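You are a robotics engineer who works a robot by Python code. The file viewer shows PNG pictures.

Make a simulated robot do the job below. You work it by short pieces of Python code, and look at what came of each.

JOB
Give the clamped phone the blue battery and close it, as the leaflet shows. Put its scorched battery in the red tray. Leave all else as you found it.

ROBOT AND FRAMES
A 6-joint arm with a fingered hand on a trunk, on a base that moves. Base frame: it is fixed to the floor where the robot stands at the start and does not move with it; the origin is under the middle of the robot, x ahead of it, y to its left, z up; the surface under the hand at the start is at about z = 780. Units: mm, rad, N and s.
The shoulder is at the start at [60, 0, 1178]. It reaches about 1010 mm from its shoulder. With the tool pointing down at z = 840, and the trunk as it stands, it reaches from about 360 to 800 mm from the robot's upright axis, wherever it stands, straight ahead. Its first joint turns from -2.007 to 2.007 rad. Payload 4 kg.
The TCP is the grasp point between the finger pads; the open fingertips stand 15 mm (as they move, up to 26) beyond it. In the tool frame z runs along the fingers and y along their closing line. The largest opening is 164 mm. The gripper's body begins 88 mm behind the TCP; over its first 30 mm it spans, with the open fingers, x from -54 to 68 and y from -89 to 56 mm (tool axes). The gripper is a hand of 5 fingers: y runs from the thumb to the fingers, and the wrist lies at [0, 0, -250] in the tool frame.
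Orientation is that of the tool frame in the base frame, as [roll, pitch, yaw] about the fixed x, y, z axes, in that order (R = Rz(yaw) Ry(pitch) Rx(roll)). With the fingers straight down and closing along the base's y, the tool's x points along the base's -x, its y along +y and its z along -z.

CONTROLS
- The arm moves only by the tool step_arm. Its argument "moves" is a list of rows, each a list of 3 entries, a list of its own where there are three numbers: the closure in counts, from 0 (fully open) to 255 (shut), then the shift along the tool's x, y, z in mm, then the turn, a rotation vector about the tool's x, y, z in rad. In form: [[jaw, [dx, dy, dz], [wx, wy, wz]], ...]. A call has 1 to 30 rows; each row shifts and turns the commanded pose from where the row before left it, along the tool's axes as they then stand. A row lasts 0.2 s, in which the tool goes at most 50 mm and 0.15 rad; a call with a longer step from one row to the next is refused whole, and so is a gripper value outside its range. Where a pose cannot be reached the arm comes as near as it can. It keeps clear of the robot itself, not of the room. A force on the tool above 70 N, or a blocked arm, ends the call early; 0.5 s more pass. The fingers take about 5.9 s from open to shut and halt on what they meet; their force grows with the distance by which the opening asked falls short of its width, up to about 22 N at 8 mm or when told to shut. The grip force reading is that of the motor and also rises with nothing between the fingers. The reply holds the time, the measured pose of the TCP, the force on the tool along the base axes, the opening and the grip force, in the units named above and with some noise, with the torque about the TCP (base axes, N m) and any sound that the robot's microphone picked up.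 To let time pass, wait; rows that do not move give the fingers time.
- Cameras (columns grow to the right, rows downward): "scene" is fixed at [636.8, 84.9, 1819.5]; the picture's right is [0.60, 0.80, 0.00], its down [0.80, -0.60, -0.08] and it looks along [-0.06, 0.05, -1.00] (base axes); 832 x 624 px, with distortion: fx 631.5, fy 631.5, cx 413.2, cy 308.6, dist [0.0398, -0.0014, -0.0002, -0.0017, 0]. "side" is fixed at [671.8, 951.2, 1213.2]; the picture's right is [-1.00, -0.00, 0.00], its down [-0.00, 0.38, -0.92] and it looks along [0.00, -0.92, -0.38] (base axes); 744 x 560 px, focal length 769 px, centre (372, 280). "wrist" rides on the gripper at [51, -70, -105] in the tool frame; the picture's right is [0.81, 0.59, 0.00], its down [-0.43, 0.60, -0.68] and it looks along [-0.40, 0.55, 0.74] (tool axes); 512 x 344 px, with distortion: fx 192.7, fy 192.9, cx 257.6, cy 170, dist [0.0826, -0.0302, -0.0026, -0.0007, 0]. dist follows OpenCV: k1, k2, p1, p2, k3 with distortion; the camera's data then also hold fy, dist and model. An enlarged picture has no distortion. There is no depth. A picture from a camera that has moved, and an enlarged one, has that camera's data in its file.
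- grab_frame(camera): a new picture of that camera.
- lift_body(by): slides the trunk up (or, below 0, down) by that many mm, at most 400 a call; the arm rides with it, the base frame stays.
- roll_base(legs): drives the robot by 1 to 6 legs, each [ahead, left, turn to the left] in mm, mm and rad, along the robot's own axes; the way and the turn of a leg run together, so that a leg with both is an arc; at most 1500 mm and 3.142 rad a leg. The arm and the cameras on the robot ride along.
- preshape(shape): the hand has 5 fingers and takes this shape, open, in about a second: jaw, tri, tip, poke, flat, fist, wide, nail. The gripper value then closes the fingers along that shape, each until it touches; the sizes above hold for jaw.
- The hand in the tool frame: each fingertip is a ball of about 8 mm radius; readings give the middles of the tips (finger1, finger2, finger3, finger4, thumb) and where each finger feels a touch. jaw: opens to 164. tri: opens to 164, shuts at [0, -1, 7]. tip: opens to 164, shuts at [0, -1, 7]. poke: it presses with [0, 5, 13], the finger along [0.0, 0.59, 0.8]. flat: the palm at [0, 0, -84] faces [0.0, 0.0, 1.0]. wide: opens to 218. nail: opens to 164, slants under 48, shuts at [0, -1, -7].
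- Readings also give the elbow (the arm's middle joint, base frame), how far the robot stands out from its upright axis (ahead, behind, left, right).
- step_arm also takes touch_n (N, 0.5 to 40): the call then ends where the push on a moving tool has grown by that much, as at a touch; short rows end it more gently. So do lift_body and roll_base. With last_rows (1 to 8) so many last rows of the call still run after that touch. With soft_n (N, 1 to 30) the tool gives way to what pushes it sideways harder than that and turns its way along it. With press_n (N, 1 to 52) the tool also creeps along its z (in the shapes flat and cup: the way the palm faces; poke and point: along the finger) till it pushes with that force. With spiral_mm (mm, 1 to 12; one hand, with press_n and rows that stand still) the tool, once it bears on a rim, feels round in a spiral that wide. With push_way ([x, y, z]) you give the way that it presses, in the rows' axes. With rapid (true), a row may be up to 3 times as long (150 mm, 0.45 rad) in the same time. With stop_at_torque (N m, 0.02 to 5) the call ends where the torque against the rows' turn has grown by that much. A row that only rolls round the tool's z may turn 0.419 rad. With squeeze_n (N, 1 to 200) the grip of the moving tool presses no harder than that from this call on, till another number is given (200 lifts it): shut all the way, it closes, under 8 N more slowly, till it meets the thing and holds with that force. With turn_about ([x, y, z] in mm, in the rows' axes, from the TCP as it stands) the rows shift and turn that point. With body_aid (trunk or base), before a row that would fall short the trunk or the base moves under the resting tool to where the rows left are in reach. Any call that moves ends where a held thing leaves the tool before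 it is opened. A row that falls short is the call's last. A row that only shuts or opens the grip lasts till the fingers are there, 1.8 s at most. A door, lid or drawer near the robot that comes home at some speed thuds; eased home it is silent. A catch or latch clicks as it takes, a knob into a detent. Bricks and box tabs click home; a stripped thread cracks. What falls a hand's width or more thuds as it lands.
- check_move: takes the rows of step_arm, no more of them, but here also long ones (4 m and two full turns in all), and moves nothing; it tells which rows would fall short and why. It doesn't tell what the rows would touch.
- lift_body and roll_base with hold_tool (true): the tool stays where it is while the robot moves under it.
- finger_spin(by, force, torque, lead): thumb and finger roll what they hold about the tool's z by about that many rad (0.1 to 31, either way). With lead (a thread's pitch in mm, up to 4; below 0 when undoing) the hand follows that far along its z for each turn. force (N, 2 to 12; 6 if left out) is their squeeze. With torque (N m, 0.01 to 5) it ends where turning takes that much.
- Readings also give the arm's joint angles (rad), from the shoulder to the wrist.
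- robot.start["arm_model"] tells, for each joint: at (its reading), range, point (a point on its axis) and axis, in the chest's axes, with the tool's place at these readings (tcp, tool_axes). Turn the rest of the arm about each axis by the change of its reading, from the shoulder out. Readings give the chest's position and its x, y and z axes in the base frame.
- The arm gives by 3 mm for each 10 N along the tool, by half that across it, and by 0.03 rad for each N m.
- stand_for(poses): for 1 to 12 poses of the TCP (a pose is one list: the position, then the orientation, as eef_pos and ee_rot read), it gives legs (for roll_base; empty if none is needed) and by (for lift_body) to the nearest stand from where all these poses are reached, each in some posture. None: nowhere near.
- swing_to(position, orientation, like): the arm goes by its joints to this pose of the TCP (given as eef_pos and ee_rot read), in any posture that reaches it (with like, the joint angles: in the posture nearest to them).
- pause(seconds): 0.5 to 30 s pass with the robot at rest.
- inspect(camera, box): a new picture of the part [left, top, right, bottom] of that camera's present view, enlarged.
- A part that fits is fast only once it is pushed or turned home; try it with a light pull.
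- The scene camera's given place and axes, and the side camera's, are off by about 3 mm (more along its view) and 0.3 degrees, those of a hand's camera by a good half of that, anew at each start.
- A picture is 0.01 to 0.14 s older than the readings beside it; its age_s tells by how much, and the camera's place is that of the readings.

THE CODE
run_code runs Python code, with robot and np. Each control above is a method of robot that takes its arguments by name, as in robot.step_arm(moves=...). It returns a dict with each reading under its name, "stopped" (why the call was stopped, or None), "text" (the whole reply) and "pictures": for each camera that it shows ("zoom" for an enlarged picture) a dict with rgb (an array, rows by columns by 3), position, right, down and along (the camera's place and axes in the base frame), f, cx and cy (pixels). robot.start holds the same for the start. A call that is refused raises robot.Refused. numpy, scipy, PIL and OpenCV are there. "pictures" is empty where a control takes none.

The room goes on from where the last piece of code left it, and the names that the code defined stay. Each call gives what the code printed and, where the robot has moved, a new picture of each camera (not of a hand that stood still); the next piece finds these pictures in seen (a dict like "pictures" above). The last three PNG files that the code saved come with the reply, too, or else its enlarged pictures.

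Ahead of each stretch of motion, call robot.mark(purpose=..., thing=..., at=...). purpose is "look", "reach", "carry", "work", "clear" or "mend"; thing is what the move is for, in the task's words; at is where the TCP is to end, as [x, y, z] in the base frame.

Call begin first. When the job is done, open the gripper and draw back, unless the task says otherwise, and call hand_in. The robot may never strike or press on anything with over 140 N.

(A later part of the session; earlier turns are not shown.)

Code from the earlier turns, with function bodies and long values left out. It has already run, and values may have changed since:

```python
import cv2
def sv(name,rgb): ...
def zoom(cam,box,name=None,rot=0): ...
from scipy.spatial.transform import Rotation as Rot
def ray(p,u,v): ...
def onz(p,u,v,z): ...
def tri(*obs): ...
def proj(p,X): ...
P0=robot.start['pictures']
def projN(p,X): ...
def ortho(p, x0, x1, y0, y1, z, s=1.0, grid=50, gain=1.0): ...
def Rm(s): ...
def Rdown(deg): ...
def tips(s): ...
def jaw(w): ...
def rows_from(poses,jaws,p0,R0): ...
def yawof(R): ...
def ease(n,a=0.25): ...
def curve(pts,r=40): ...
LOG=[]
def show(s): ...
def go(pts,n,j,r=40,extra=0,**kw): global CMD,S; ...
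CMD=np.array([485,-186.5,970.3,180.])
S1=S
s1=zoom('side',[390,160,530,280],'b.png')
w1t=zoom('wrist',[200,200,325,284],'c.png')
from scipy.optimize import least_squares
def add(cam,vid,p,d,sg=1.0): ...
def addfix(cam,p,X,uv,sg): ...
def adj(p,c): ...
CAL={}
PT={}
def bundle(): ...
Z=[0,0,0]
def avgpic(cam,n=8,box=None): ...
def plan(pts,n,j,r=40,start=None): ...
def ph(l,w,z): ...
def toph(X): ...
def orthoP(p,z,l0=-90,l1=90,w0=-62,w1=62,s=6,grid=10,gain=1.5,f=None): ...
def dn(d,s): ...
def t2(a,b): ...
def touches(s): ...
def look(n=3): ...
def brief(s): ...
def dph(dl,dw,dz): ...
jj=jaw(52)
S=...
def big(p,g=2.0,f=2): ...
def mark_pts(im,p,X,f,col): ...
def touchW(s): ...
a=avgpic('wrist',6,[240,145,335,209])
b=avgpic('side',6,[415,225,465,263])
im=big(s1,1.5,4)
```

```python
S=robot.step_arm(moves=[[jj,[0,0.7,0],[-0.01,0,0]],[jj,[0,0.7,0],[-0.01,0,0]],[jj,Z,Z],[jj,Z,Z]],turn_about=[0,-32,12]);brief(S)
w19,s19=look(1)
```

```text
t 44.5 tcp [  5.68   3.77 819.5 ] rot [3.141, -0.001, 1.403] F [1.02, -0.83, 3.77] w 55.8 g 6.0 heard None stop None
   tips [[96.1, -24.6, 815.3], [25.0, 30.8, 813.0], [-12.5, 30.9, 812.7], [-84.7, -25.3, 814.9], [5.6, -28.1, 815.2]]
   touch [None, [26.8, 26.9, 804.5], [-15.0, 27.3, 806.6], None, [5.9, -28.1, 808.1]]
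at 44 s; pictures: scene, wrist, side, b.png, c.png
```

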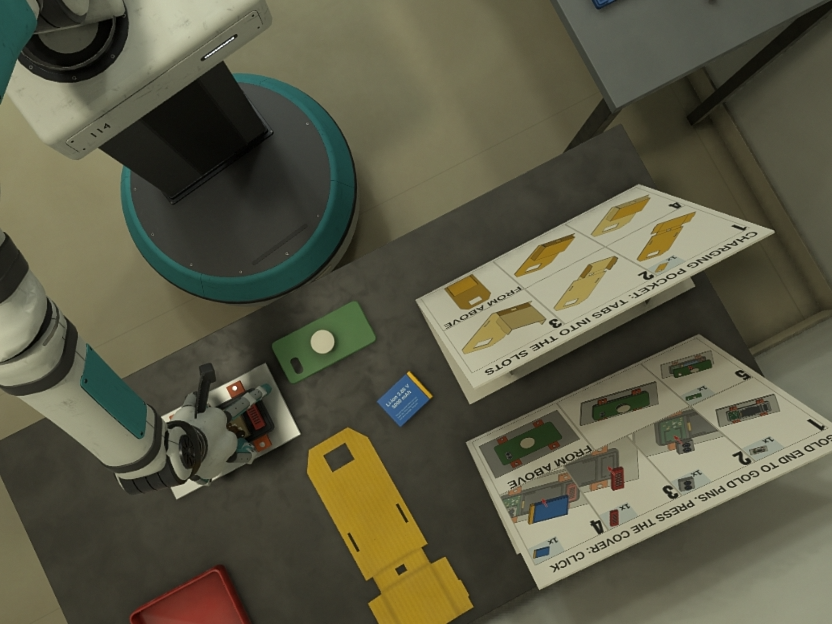

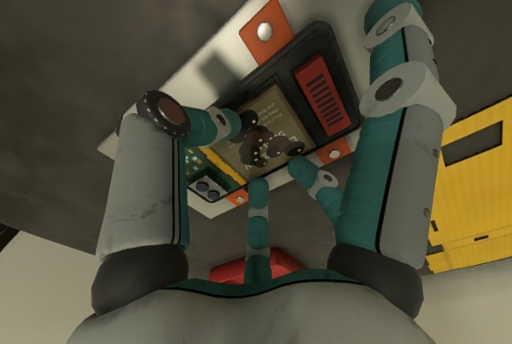

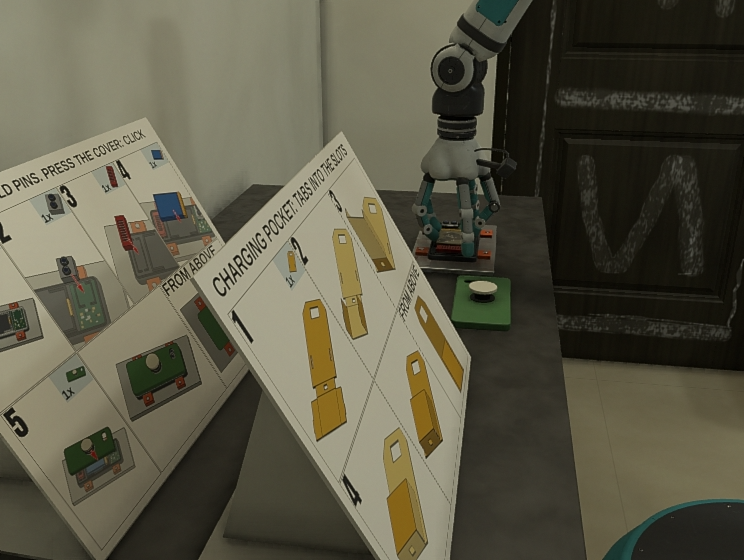

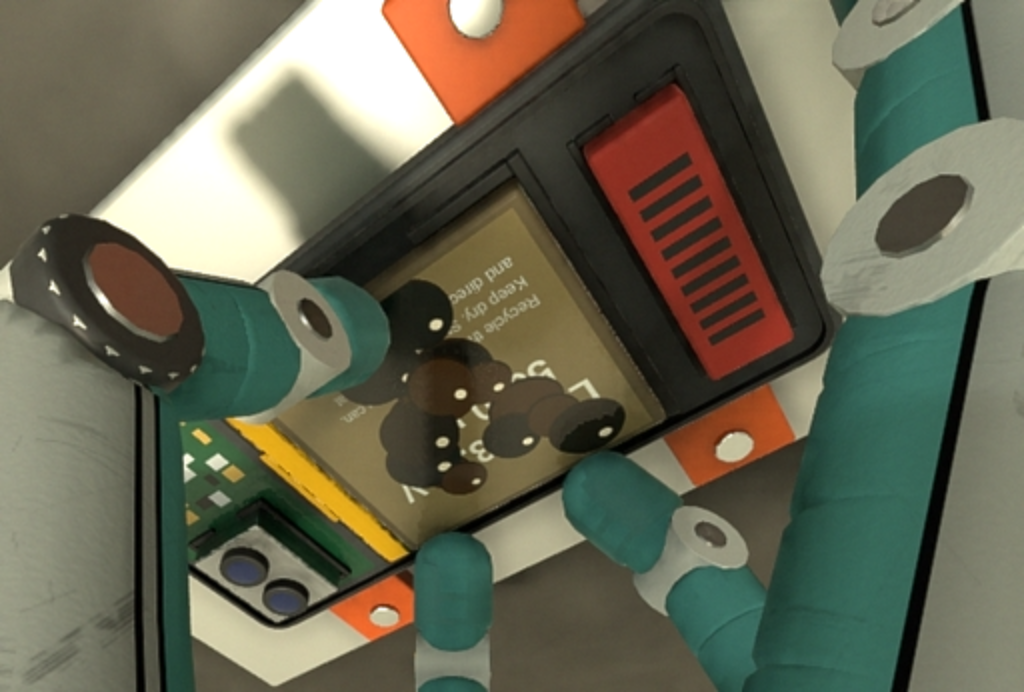

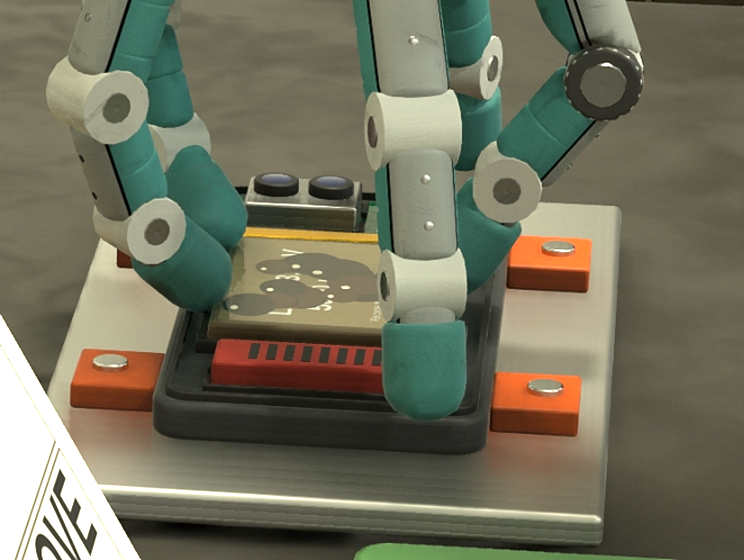

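```python
S=robot.step_arm(moves=[[255,Z,Z]]*3,squeeze_n=12,press_n=3);brief(S)
w20,s20=look(2);S20=S
```

```text
t 45.2 tcp [  5.5   3.9 819.8] rot [3.139, -0.001, 1.403] F [1.49, -0.24, 3.61] w 54.1 g 12.2 heard None stop None
   tips [[95.5, -24.7, 814.3], [24.0, 31.3, 815.6], [-12.7, 31.0, 813.1], [-84.3, -25.8, 815.2], [6.0, -28.4, 814.6]]
   touch [None, [25.7, 26.9, 805.4], [-14.7, 26.7, 805.6], None, [7.2, -29.2, 806.4]]
at 45 s; pictures: scene, wrist, side, b.png, c.png
```

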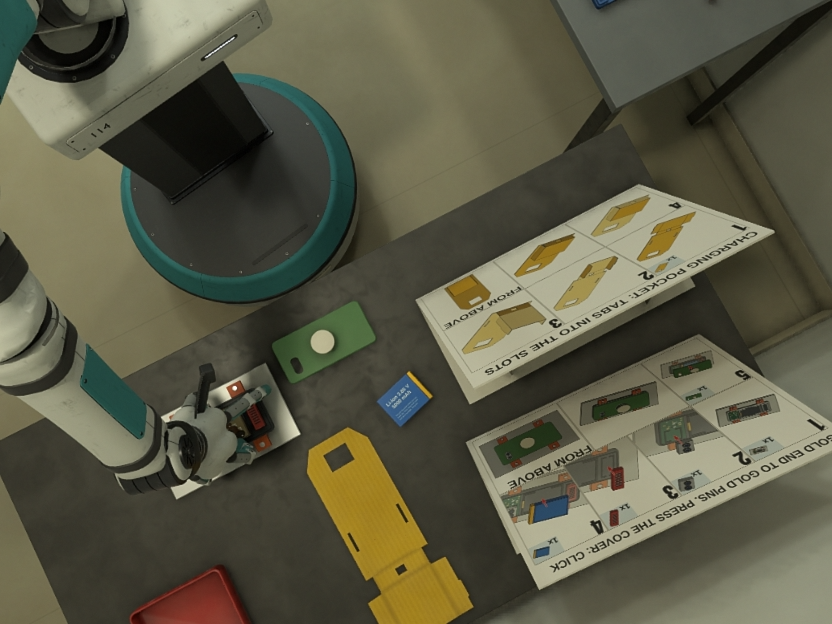

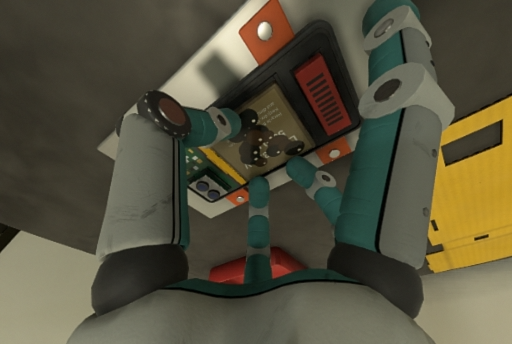

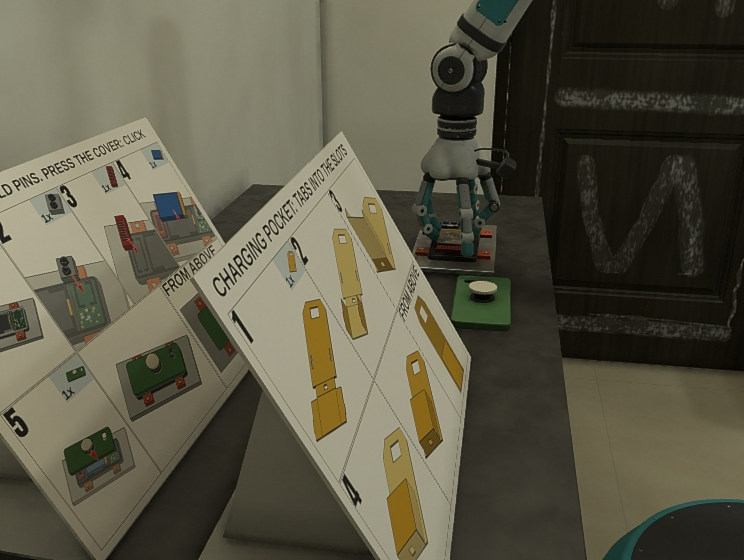

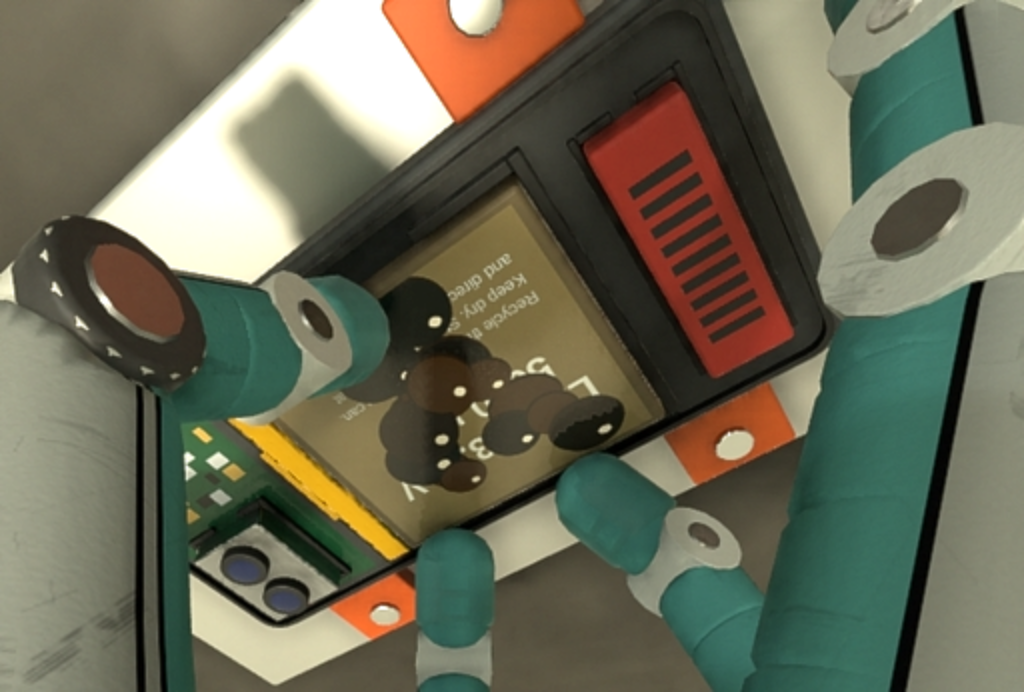

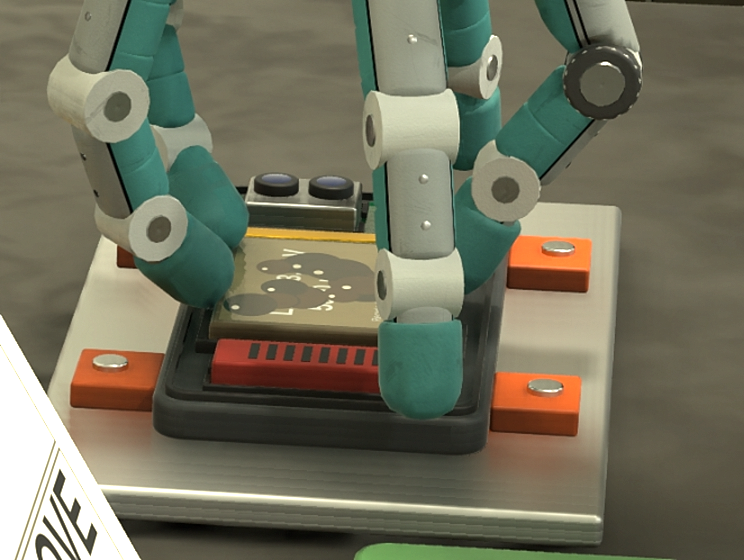

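```python
robot.mark(purpose='carry',thing="scorched battery",at=[757,-424,803])
S=robot.step_arm(moves=[[255,[0,0,-d],Z] for d in (2,3,4,4,3)]);brief(S)
w21,s21=look(2);S21=S
```

```text
t 46.5 tcp [  4.96   4.29 833.6 ] rot [3.141, 0.0, 1.402] F [0.5, 0.4, -0.4] w 52.9 g 12.2 heard None stop None
   tips [[95.5, -23.1, 828.3], [21.6, 30.6, 828.6], [-11.2, 30.0, 827.1], [-84.8, -25.5, 829.2], [5.5, -28.0, 828.5]]
   touch [None, [23.6, 26.2, 819.7], [-14.2, 26.0, 820.0], None, [5.6, -29.7, 820.0]]
at 47 s; pictures: scene, wrist, side, b.png, c.png
```

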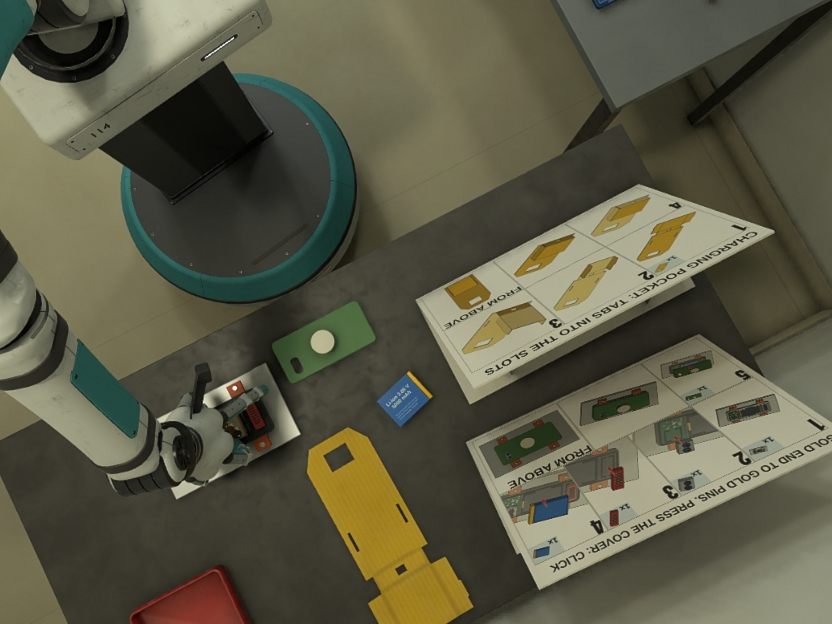

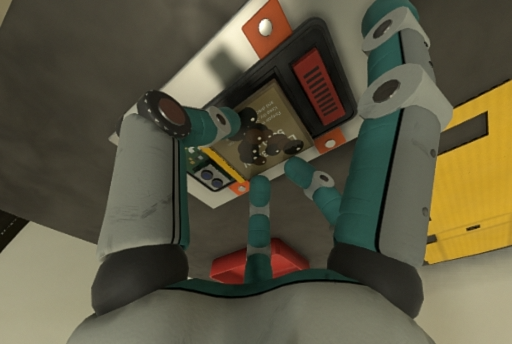

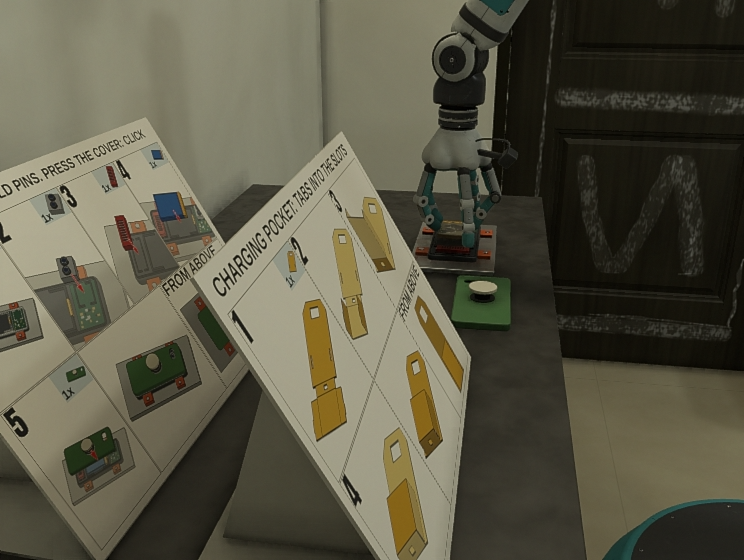

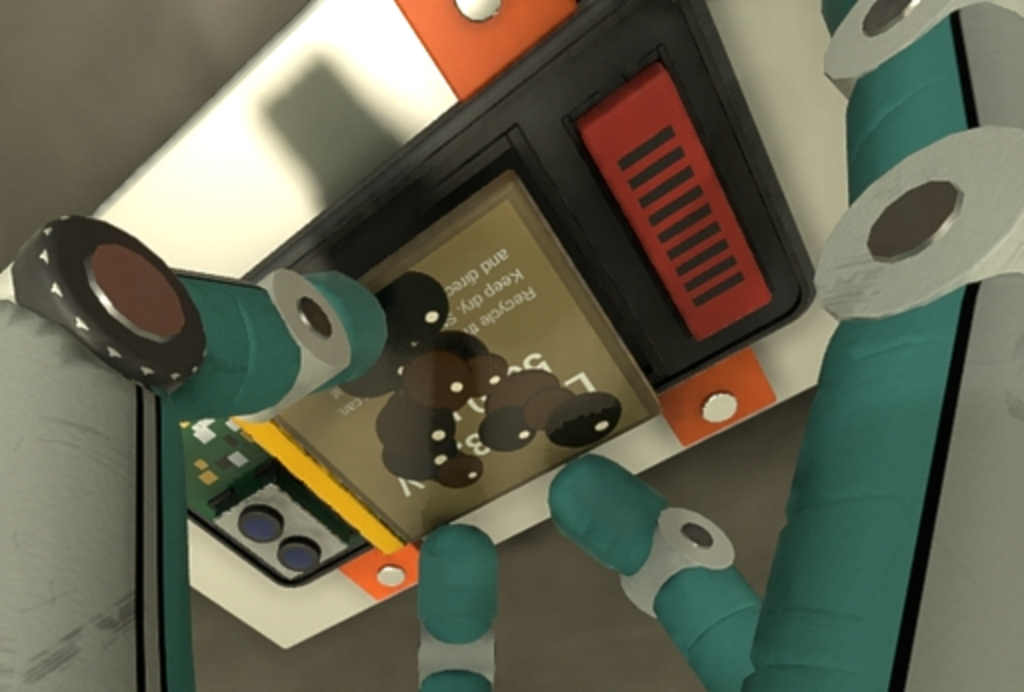

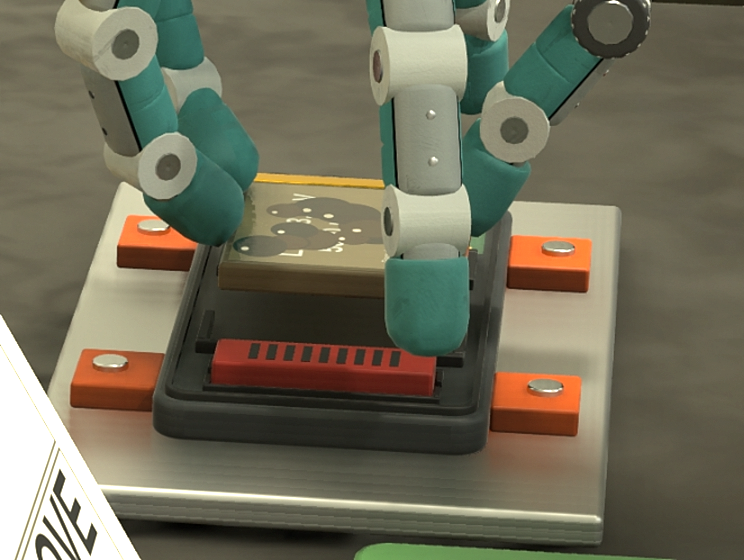

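```python
S=robot.step_arm(moves=[[255,[0,0,-d],Z] for d in (5,8,5)]);brief(S)
S=robot.roll_base(legs=[[50,-150,0]]);show(S)
a=ortho(adj(P0['scene'],CAL['scene']),660,860,-530,-310,809,3,20,1.3)
b=ortho(adj(w1t,CAL['wrist']),660,860,-530,-310,809,3,20,1.3)
sv('a.png',np.hstack([a,b]))
```

```text
t 47.4 tcp [  6.14   2.88 853.3 ] rot [3.139, 0.0, 1.402] F [0.1, -0.6, -0.5] w 52.9 g 12.0 heard None stop None
   tips [[96.7, -24.5, 847.9], [22.8, 29.2, 848.4], [-9.9, 27.6, 848.1], [-83.6, -26.9, 848.8], [6.7, -29.4, 848.1]]
   touch [None, [25.0, 25.2, 839.6], [-12.6, 24.4, 839.5], None, [6.2, -30.6, 839.0]]
t: 49.9
eef_pos: [594.2, -354.5, 852.4]
ee_rot: [3.14, 0.0, 1.403]
ft_force: [-0.6, 0.2, -0.5]
torque: [-0.02, -0.01, -0.02]
gripper_width: 10.8
grip_force: 0.1
shape: tri
fingertips: [[112.2, -35.9, -11.1], [8.3, 11.2, 6.7], [-6.9, 9.6, 7.0], [-112.5, -36.9, -11.5], [0.6, -13.6, 6.3]]
joint angles: [0.421, 0.74, 0.0, 1.787, 0.002, 0.609, -0.255]
elbow: [350.4, -246.1, 1411.6]
trunk travel left (down, up): [-706.0, 284.0]
robot x, y, heading: [47.5, -138.5, 0.005]
stands out: [607.0, 343.0, 316.0, 336.0]
chest position: [48.3, -137.8, 1177.0]
chest axes: [[1.0, 0.0018, -0.0016], [-0.0018, 1.0, 0.0], [0.0016, 0.0, 1.0]]
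stopped in leg 1: the held thing left the tool; the commanded pose is now the measured one
at 50 s; pictures: scene, wrist, side, a.png
```

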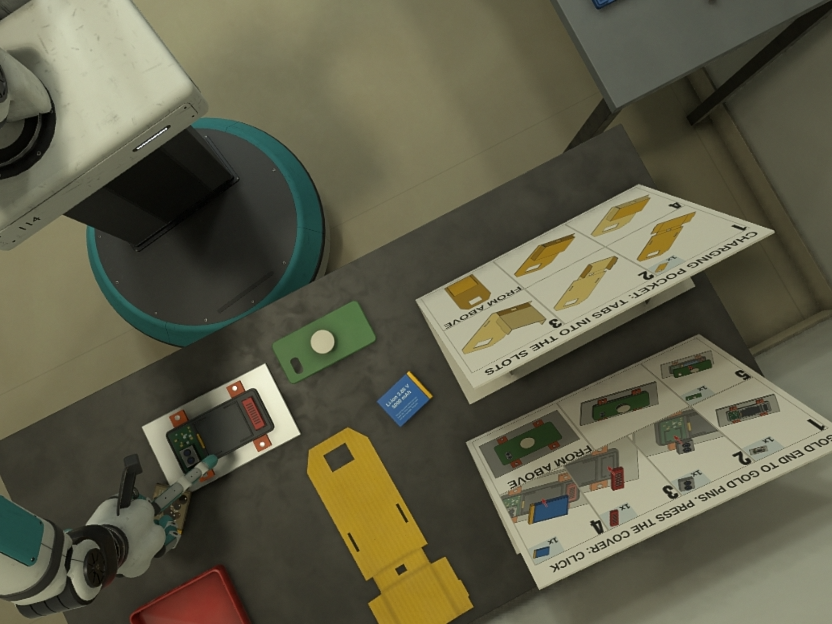

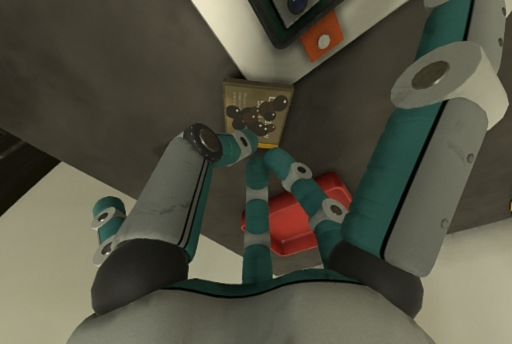

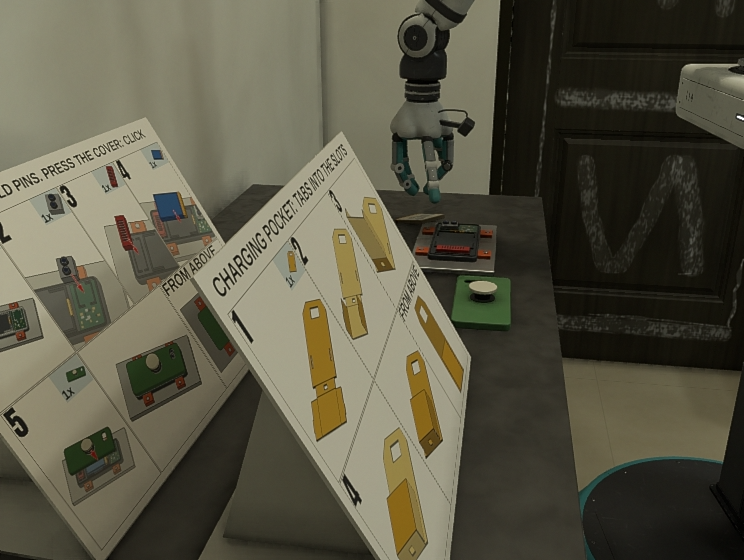

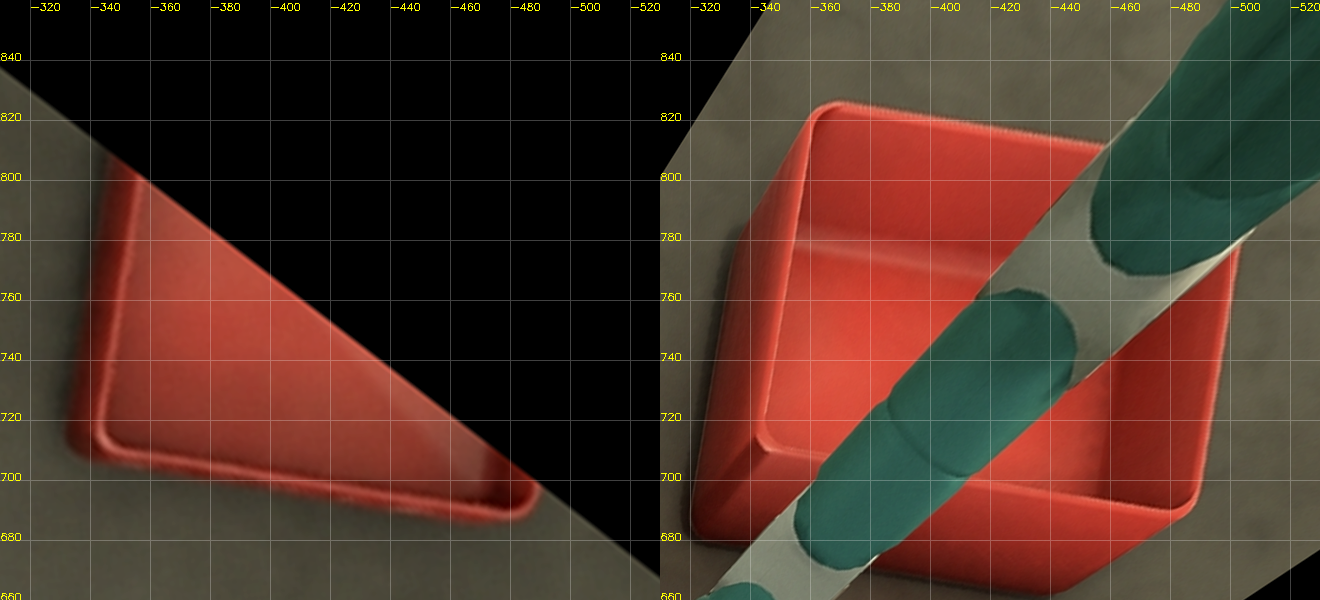

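```python
S22=S
w22=avgpic('wrist',4,[190,60,330,165]);sv('a.png',big(w22,1.5,2))
s22=avgpic('side',4,[380,180,480,255]);sv('b.png',big(s22,1.6,1.4))
c22=avgpic('scene',4,[120,385,330,545]);sv('c.png',big(c22,1.3,1.4))
W22=avgpic('wrist',3)
```

```text
at 50 s; pictures: a.png, b.png, c.png
```

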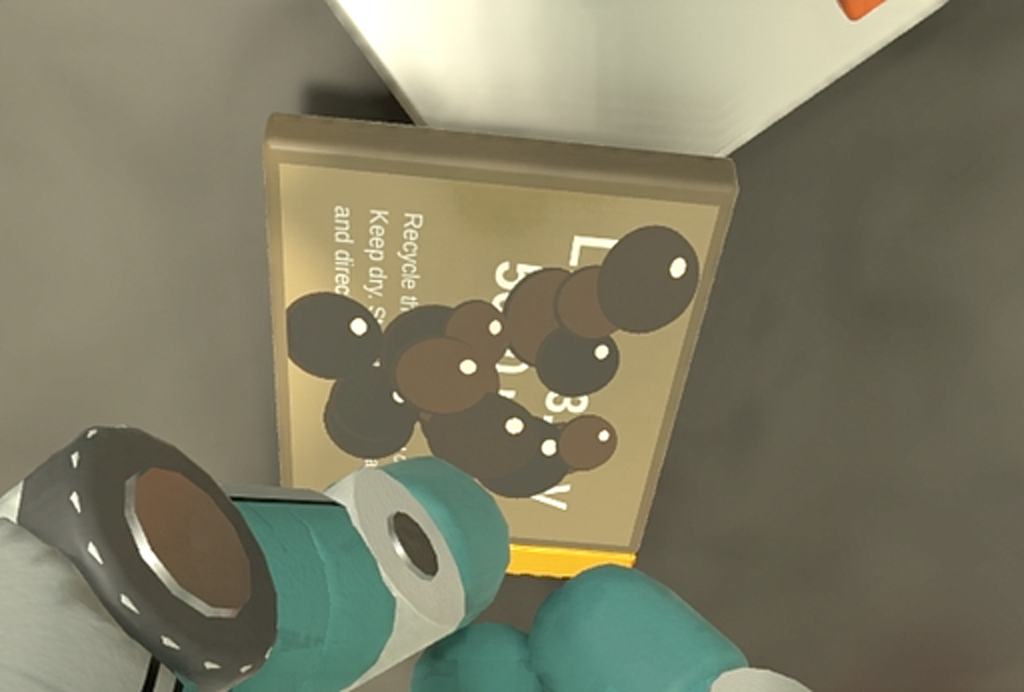

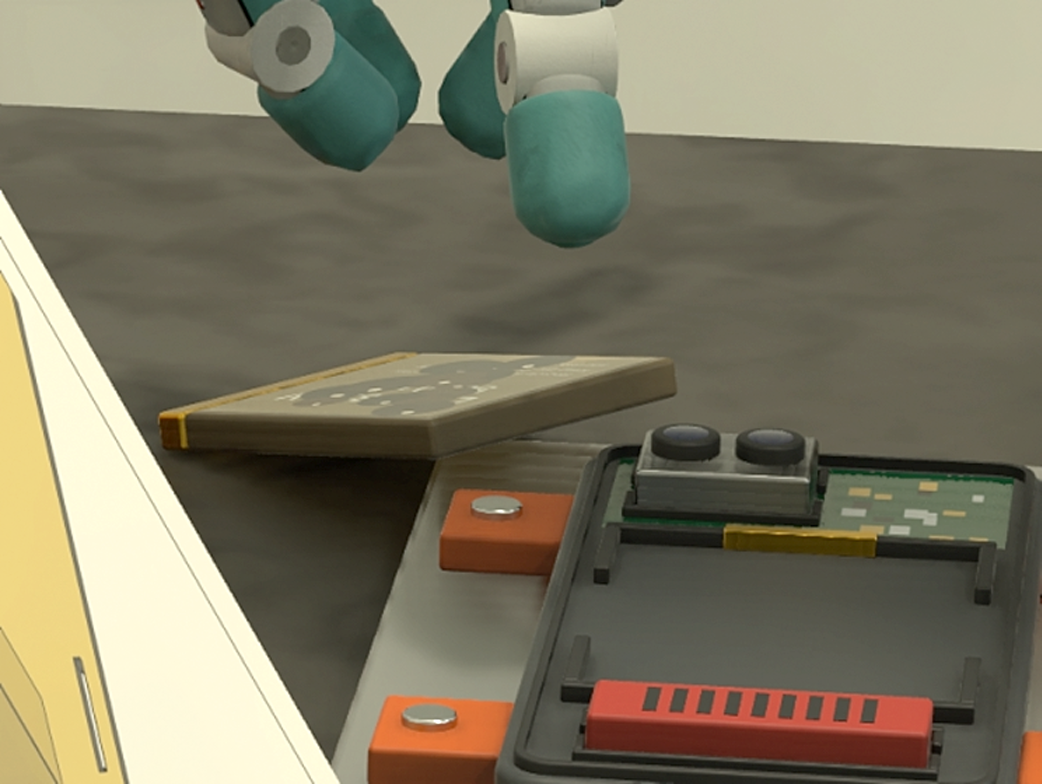

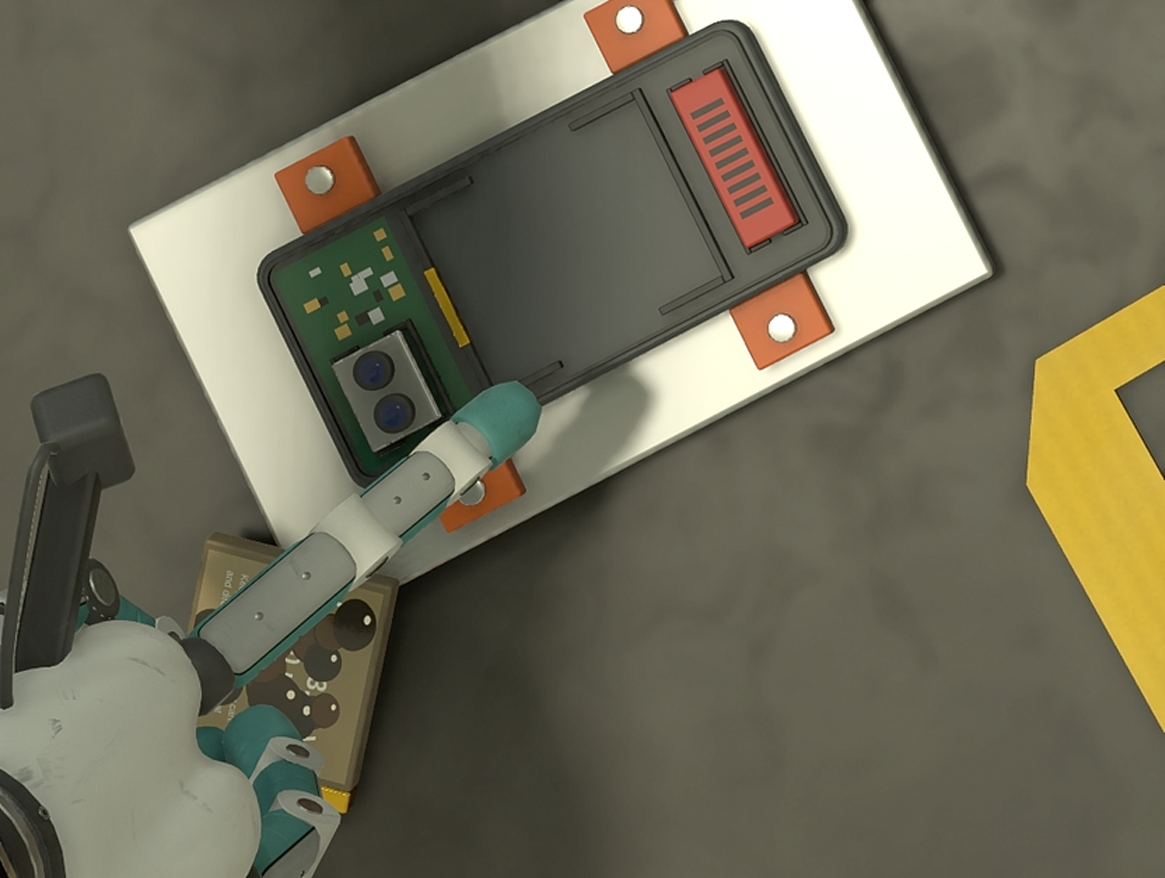

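```python
B0=np.array([6,0,806.3])
# battery frame: x toward the plain end, z up, y = z cross x  (= -w)
DOT={k:(toph(PT[k])-B0)*[1,-1,1] for k in ['d1','d2','d3','d4','d5','d6']}
def fitpose(obs,x0):
    def res(x):
        R=Rot.from_euler('xyz',x[3:]).as_matrix();return np.concatenate([(projN(p,x[:3]+R@np.array(X))[0]-uv)/sg for p,X,uv,sg in obs])
    s=least_squares(res,x0,x_scale=[1,1,1,.02,.02,.02]);print('cost',s.cost,np.round(s.fun,1));return s.x[:3],Rot.from_euler('xyz',s.x[3:]).as_matrix(),s.x
wA=adj(w22,CAL['wrist']);cA=adj(c22,CAL['scene']);sA=adj(s22,CAL['side'])
obs=[(wA,DOT[k],uv,1.5) for k,uv in dn(dict(d1=(678,267),d2=(601,352),d3=(603,436),d4=(358,326),d5=(468,367),d6=(514,425)),2).items()]
obs+=[(cA,DOT[k],uv,1) for k,uv in dn(dict(d1=(367,621),d2=(332,662),d3=(331,711),d6=(291,694)),1.4).items()]
cs=dict(a=(35.7,-27.7,-3.5),b=(35.7,27.7,-3.5),c=(-35.7,-27.7,-3.5))
obs+=[(sA,cs[k],uv,2) for k,uv in dn(dict(a=(433,439),b=(676,377),c=(160,431)),1.4).items()]
pB,RB,xB=fitpose(obs,np.array([605,-365,793,0,0,np.radians(130)]))
print(pB,np.degrees(xB[3:]));print(RB)
for c in [(36,28,-7),(36,-28,-7),(-36,28,-7),(-36,-28,-7)]: print(c,pB+RB@c,toph(pB+RB@c))
print([toph(PT[k]) for k in ['pPM','pMM','pPP']])
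```

```text
cost 20.089812507376045 [-1.  -0.8 -0.3 -1.3 -1.1 -1.7 -0.  -0.8 -0.4 -1.2 -0.1 -0.7 -0.4  1.5  0.9 -0.8  0.1 -1.7 -0.5  2.7 -1.7 -0.8 -1.6 -1.5 -2.3 -1.5]
[ 594.23 -357.42  794.82] [ -0.07 -12.88 129.03]
[[-0.61 -0.78  0.14]
 [ 0.76 -0.63 -0.17]
 [ 0.22 -0.    0.97]]
(36, 28, -7) [ 549.4  -346.57  795.98] [-121.49   26.44  795.98]
(36, -28, -7) [ 592.91 -311.31  796.06] [-79.6   63.61 796.06]
(-36, 28, -7) [ 593.6  -401.09  779.93] [-168.05   78.96  779.93]
(-36, -28, -7) [ 637.11 -365.83  780.01] [-126.17  116.12  780.01]
[array([-108.94,   64.01,  790.3 ]), array([-110.98,  -64.38,  790.29]), array([108.85,  64.53, 790.3 ])]
at 50 s; pictures: none, as the robot has not moved
```

```python
def Rful(q): return Rot.from_euler('xyz',[np.pi+np.radians(q[5]),np.radians(q[4]),np.radians(q[3])]).as_matrix()
def cur(s=None):
    s=s or S;r=np.degrees(s['ee_rot']);y=r[2]+360*round((CMD[3]-r[2])/360)
    return np.r_[s['eef_pos'],y,r[1],(r[0]%360)-180]
def plan(pts,n,j,r=40,start=None):
    st=cur() if start is None else np.array(start,float)
    pts=[np.r_[p,np.zeros(6-len(p))] for p in pts]
    C=curve([st]+pts,r)
    d=np.diff(C,axis=0);L=np.r_[0,np.cumsum(np.maximum(np.linalg.norm(d[:,:3],axis=1),np.linalg.norm(np.radians(d[:,3:]),axis=1)*333)+1e-9)]
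    s=ease(n)*L[-1];Q=np.stack([np.interp(s,L,C[:,k]) for k in range(6)],1)
    js=[j]*n if np.isscalar(j) else j
    return rows_from([(q[:3],Rful(q)) for q in Q],js,st[:3],Rful(st))
def go(pts,n,j,r=40,extra=0,**kw):
    global CMD,S
    rows=plan(pts,n,j,r); rows+= [[rows[-1][0],[0,0,0],[0,0,0]]]*extra
    S=robot.step_arm(moves=rows,**kw);LOG.append(S)
    CMD=np.array(pts[-1],float)
    print('cur',cur());brief(S);return S
q=np.r_[0,0,0,129,-8.5,0];Rg=Rful(q)
pg=pB+RB@[5,-4.3,-2.2]-6.5*Rg[:,2];q[:3]=pg;print(pg)
for nm,t in dict(f2=(23,32,6.5),f3=(-23,32,6.5),th=(0,-40,6.5),f3o=(-27,37,7),f4=(-113,-37,-11),f4i=(-103,-33,-3),f1=(113,-37,-11),f1i=(90,-29,5)).items():
    X=pg+Rg@t;print(nm,X,RB.T@(X-pB),toph(X))
robot.mark(purpose='mend',thing="scorched battery",at=[float(x) for x in pg])
qa=q.copy();qa[2]+=24
go([qa],12,jaw(75))
go([q],5,jaw(75),touch_n=3)
w23=avgpic('wrist',2,[165,30,385,220]);sv('a.png',big(w23,1.4,2))
s23=avgpic('side',2,[370,170,490,260]);sv('b.png',big(s23,1.6,1.2))
print([RB.T@(X-pB) for X in tips(S)])
```

```text
[ 594.8  -351.29  800.22]
f2 [ 604.75 -312.72  797.19] [ 27.91 -36.31  -3.99] [-79.06  75.52 797.19]
f3 [ 633.38 -348.08  790.39] [-17.95 -36.29  -0.48] [-109.26  109.54  790.39]
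th [ 563.11 -375.71  793.79] [ 5.02 35.7  -2.15] [-148.     44.73  793.79]
f3o [ 639.71 -347.95  789.31] [-21.98 -41.29  -0.68] [-108.1   115.76  789.31]
f4 [ 637.4  -462.69  794.4 ] [-106.31   32.73   23.92] [-221.68  132.23  794.4 ]
f4i [ 633.54 -451.57  787.97] [-96.95  28.74  15.18] [-211.33  126.6   787.97]
f1 [ 496.74 -288.98  827.8 ] [119.03  32.62   6.66] [-73.28 -34.92 827.8 ]
f1i [ 515.78 -299.79  808.58] [94.87 24.65 -7.54] [-80.83 -14.37 808.58]
cur [ 595.6  -350.7   824.8   129.09   -8.42    0.09]
t 52.9 tcp [-118.02   72.69  824.8 ] rot [-3.14, -0.147, 2.253] F [0.7, 0.1, 0.8] w 75.1 g 0.1 heard None stop None
   tips [[-72.4, -33.0, 852.3], [-72.3, 76.2, 822.1], [-107.2, 116.5, 814.4], [-220.5, 132.9, 819.8], [-151.3, 42.7, 818.1]]
   touch []
cur [ 593.9  -352.6   799.9   129.14   -8.54   -0.38]
t 54.4 tcp [-120.17   71.33  799.9 ] rot [3.135, -0.149, 2.254] F [-0.6, 0.8, -0.1] w 75.1 g 0.0 heard None stop None
   tips [[-74.7, -34.4, 827.3], [-74.4, 74.9, 797.5], [-108.6, 115.0, 790.4], [-222.6, 131.5, 794.3], [-153.4, 41.4, 792.8]]
   touch [None, None, [-112.1, 114.6, 780.7], None, None]
[array([117.62,  33.4 ,   6.47]), array([ 31.49, -39.36,  -4.48]), array([-21.5 , -40.46,   0.35]), array([-106.41,   33.95,   23.88]), array([ 3.76, 41.98, -2.88])]
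at 54 s; pictures: scene, wrist, side, a.png, b.png
```

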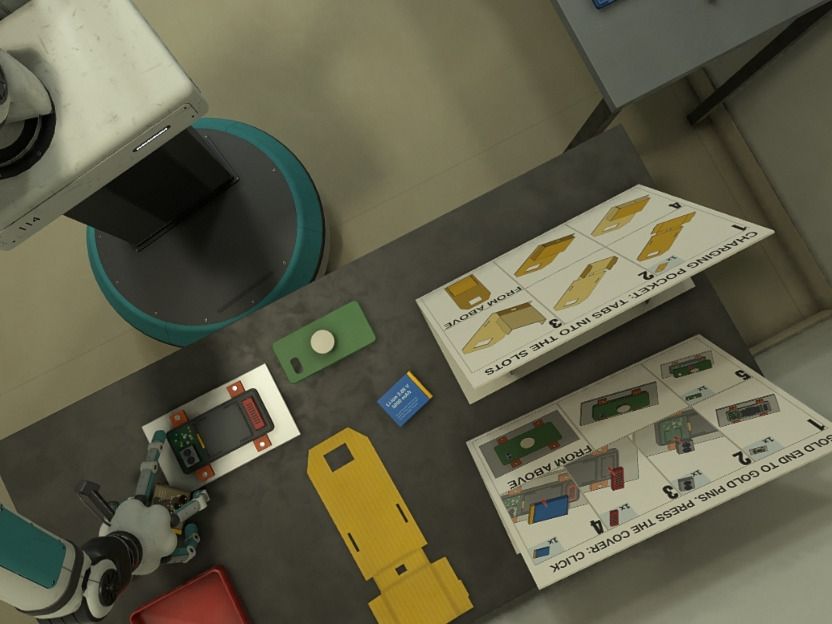

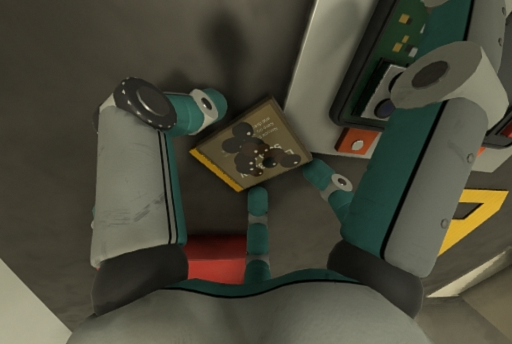

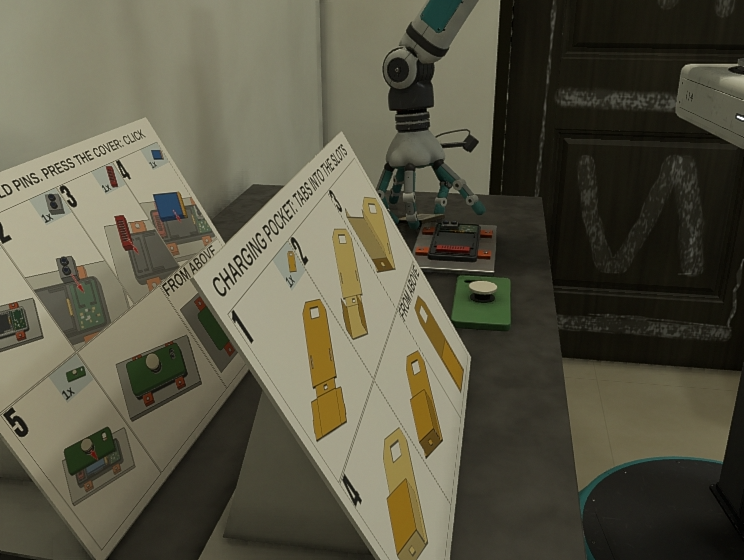

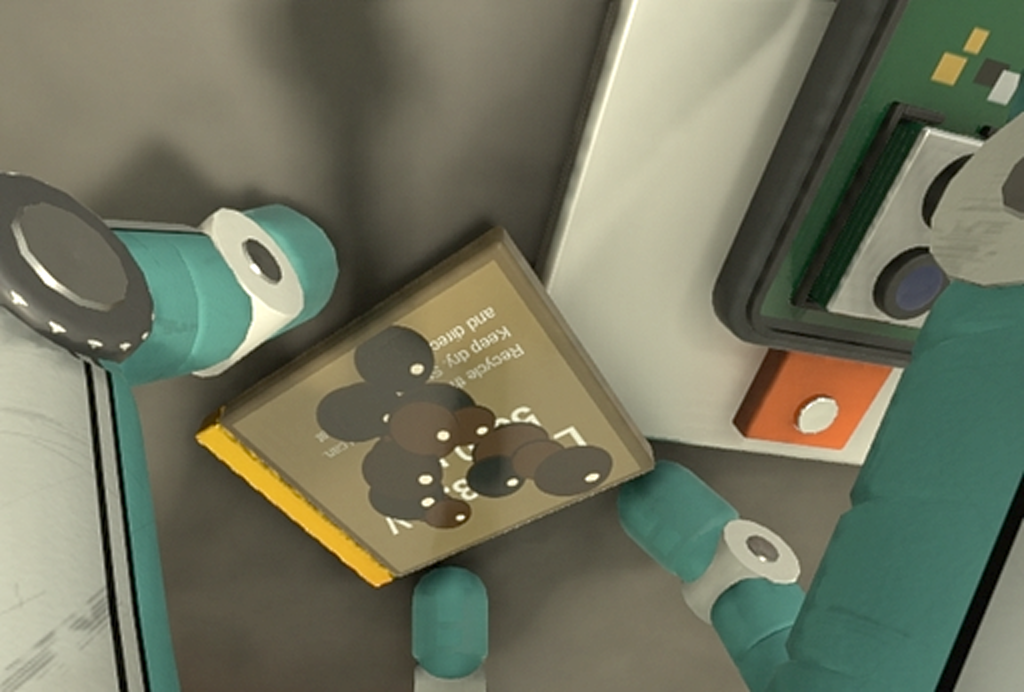

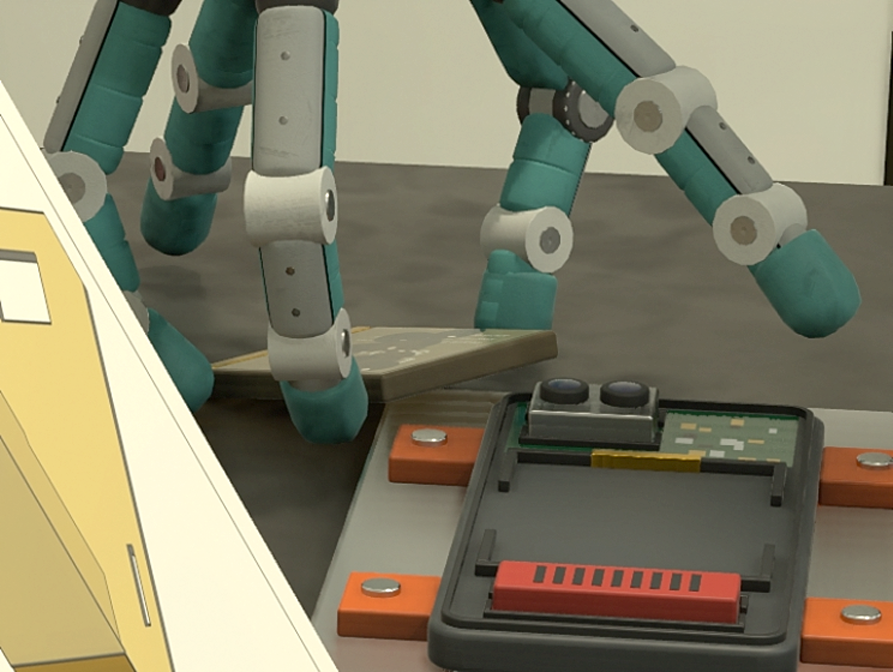

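```python
up=lambda d:[float(x) for x in Rm(S).T@np.array([0,0,d])]
S=robot.step_arm(moves=[[255,Z,Z]]+[[255,up(d),Z] for d in (3,6,7,6)],squeeze_n=11);brief(S)
w24=avgpic('wrist',1,[165,30,385,220]);sv('a.png',big(w24,1.4,2));S24=S
s24=avgpic('side',1,[370,170,490,260]);sv('b.png',big(s24,1.6,1.2))
print(S['fingertips'],S.get('touch'))
```

```text
t 56.6 tcp [-118.15   70.69  822.6 ] rot [3.136, -0.148, 2.254] F [-0.1, 0.5, -0.1] w 60.0 g 10.7 heard None stop None
   tips [[-79.6, -16.5, 831.6], [-79.9, 74.4, 820.2], [-109.7, 107.1, 813.6], [-202.6, 118.9, 805.5], [-145.0, 46.2, 816.1]]
   touch [None, [-83.9, 70.5, 819.2], [-112.6, 103.6, 813.6], None, [-140.3, 49.5, 816.5]]
[[91.2, -28.9, 4.3], [21.9, 31.1, 5.9], [-22.8, 30.4, 5.9], [-93.6, -31.4, 3.2], [-0.4, -36.4, 6.3]] [None, [22.1, 25.5, 6.9], [-22.1, 25.9, 5.9], None, [0.3, -30.6, 6.0]]
at 57 s; pictures: scene, wrist, side, a.png, b.png
```

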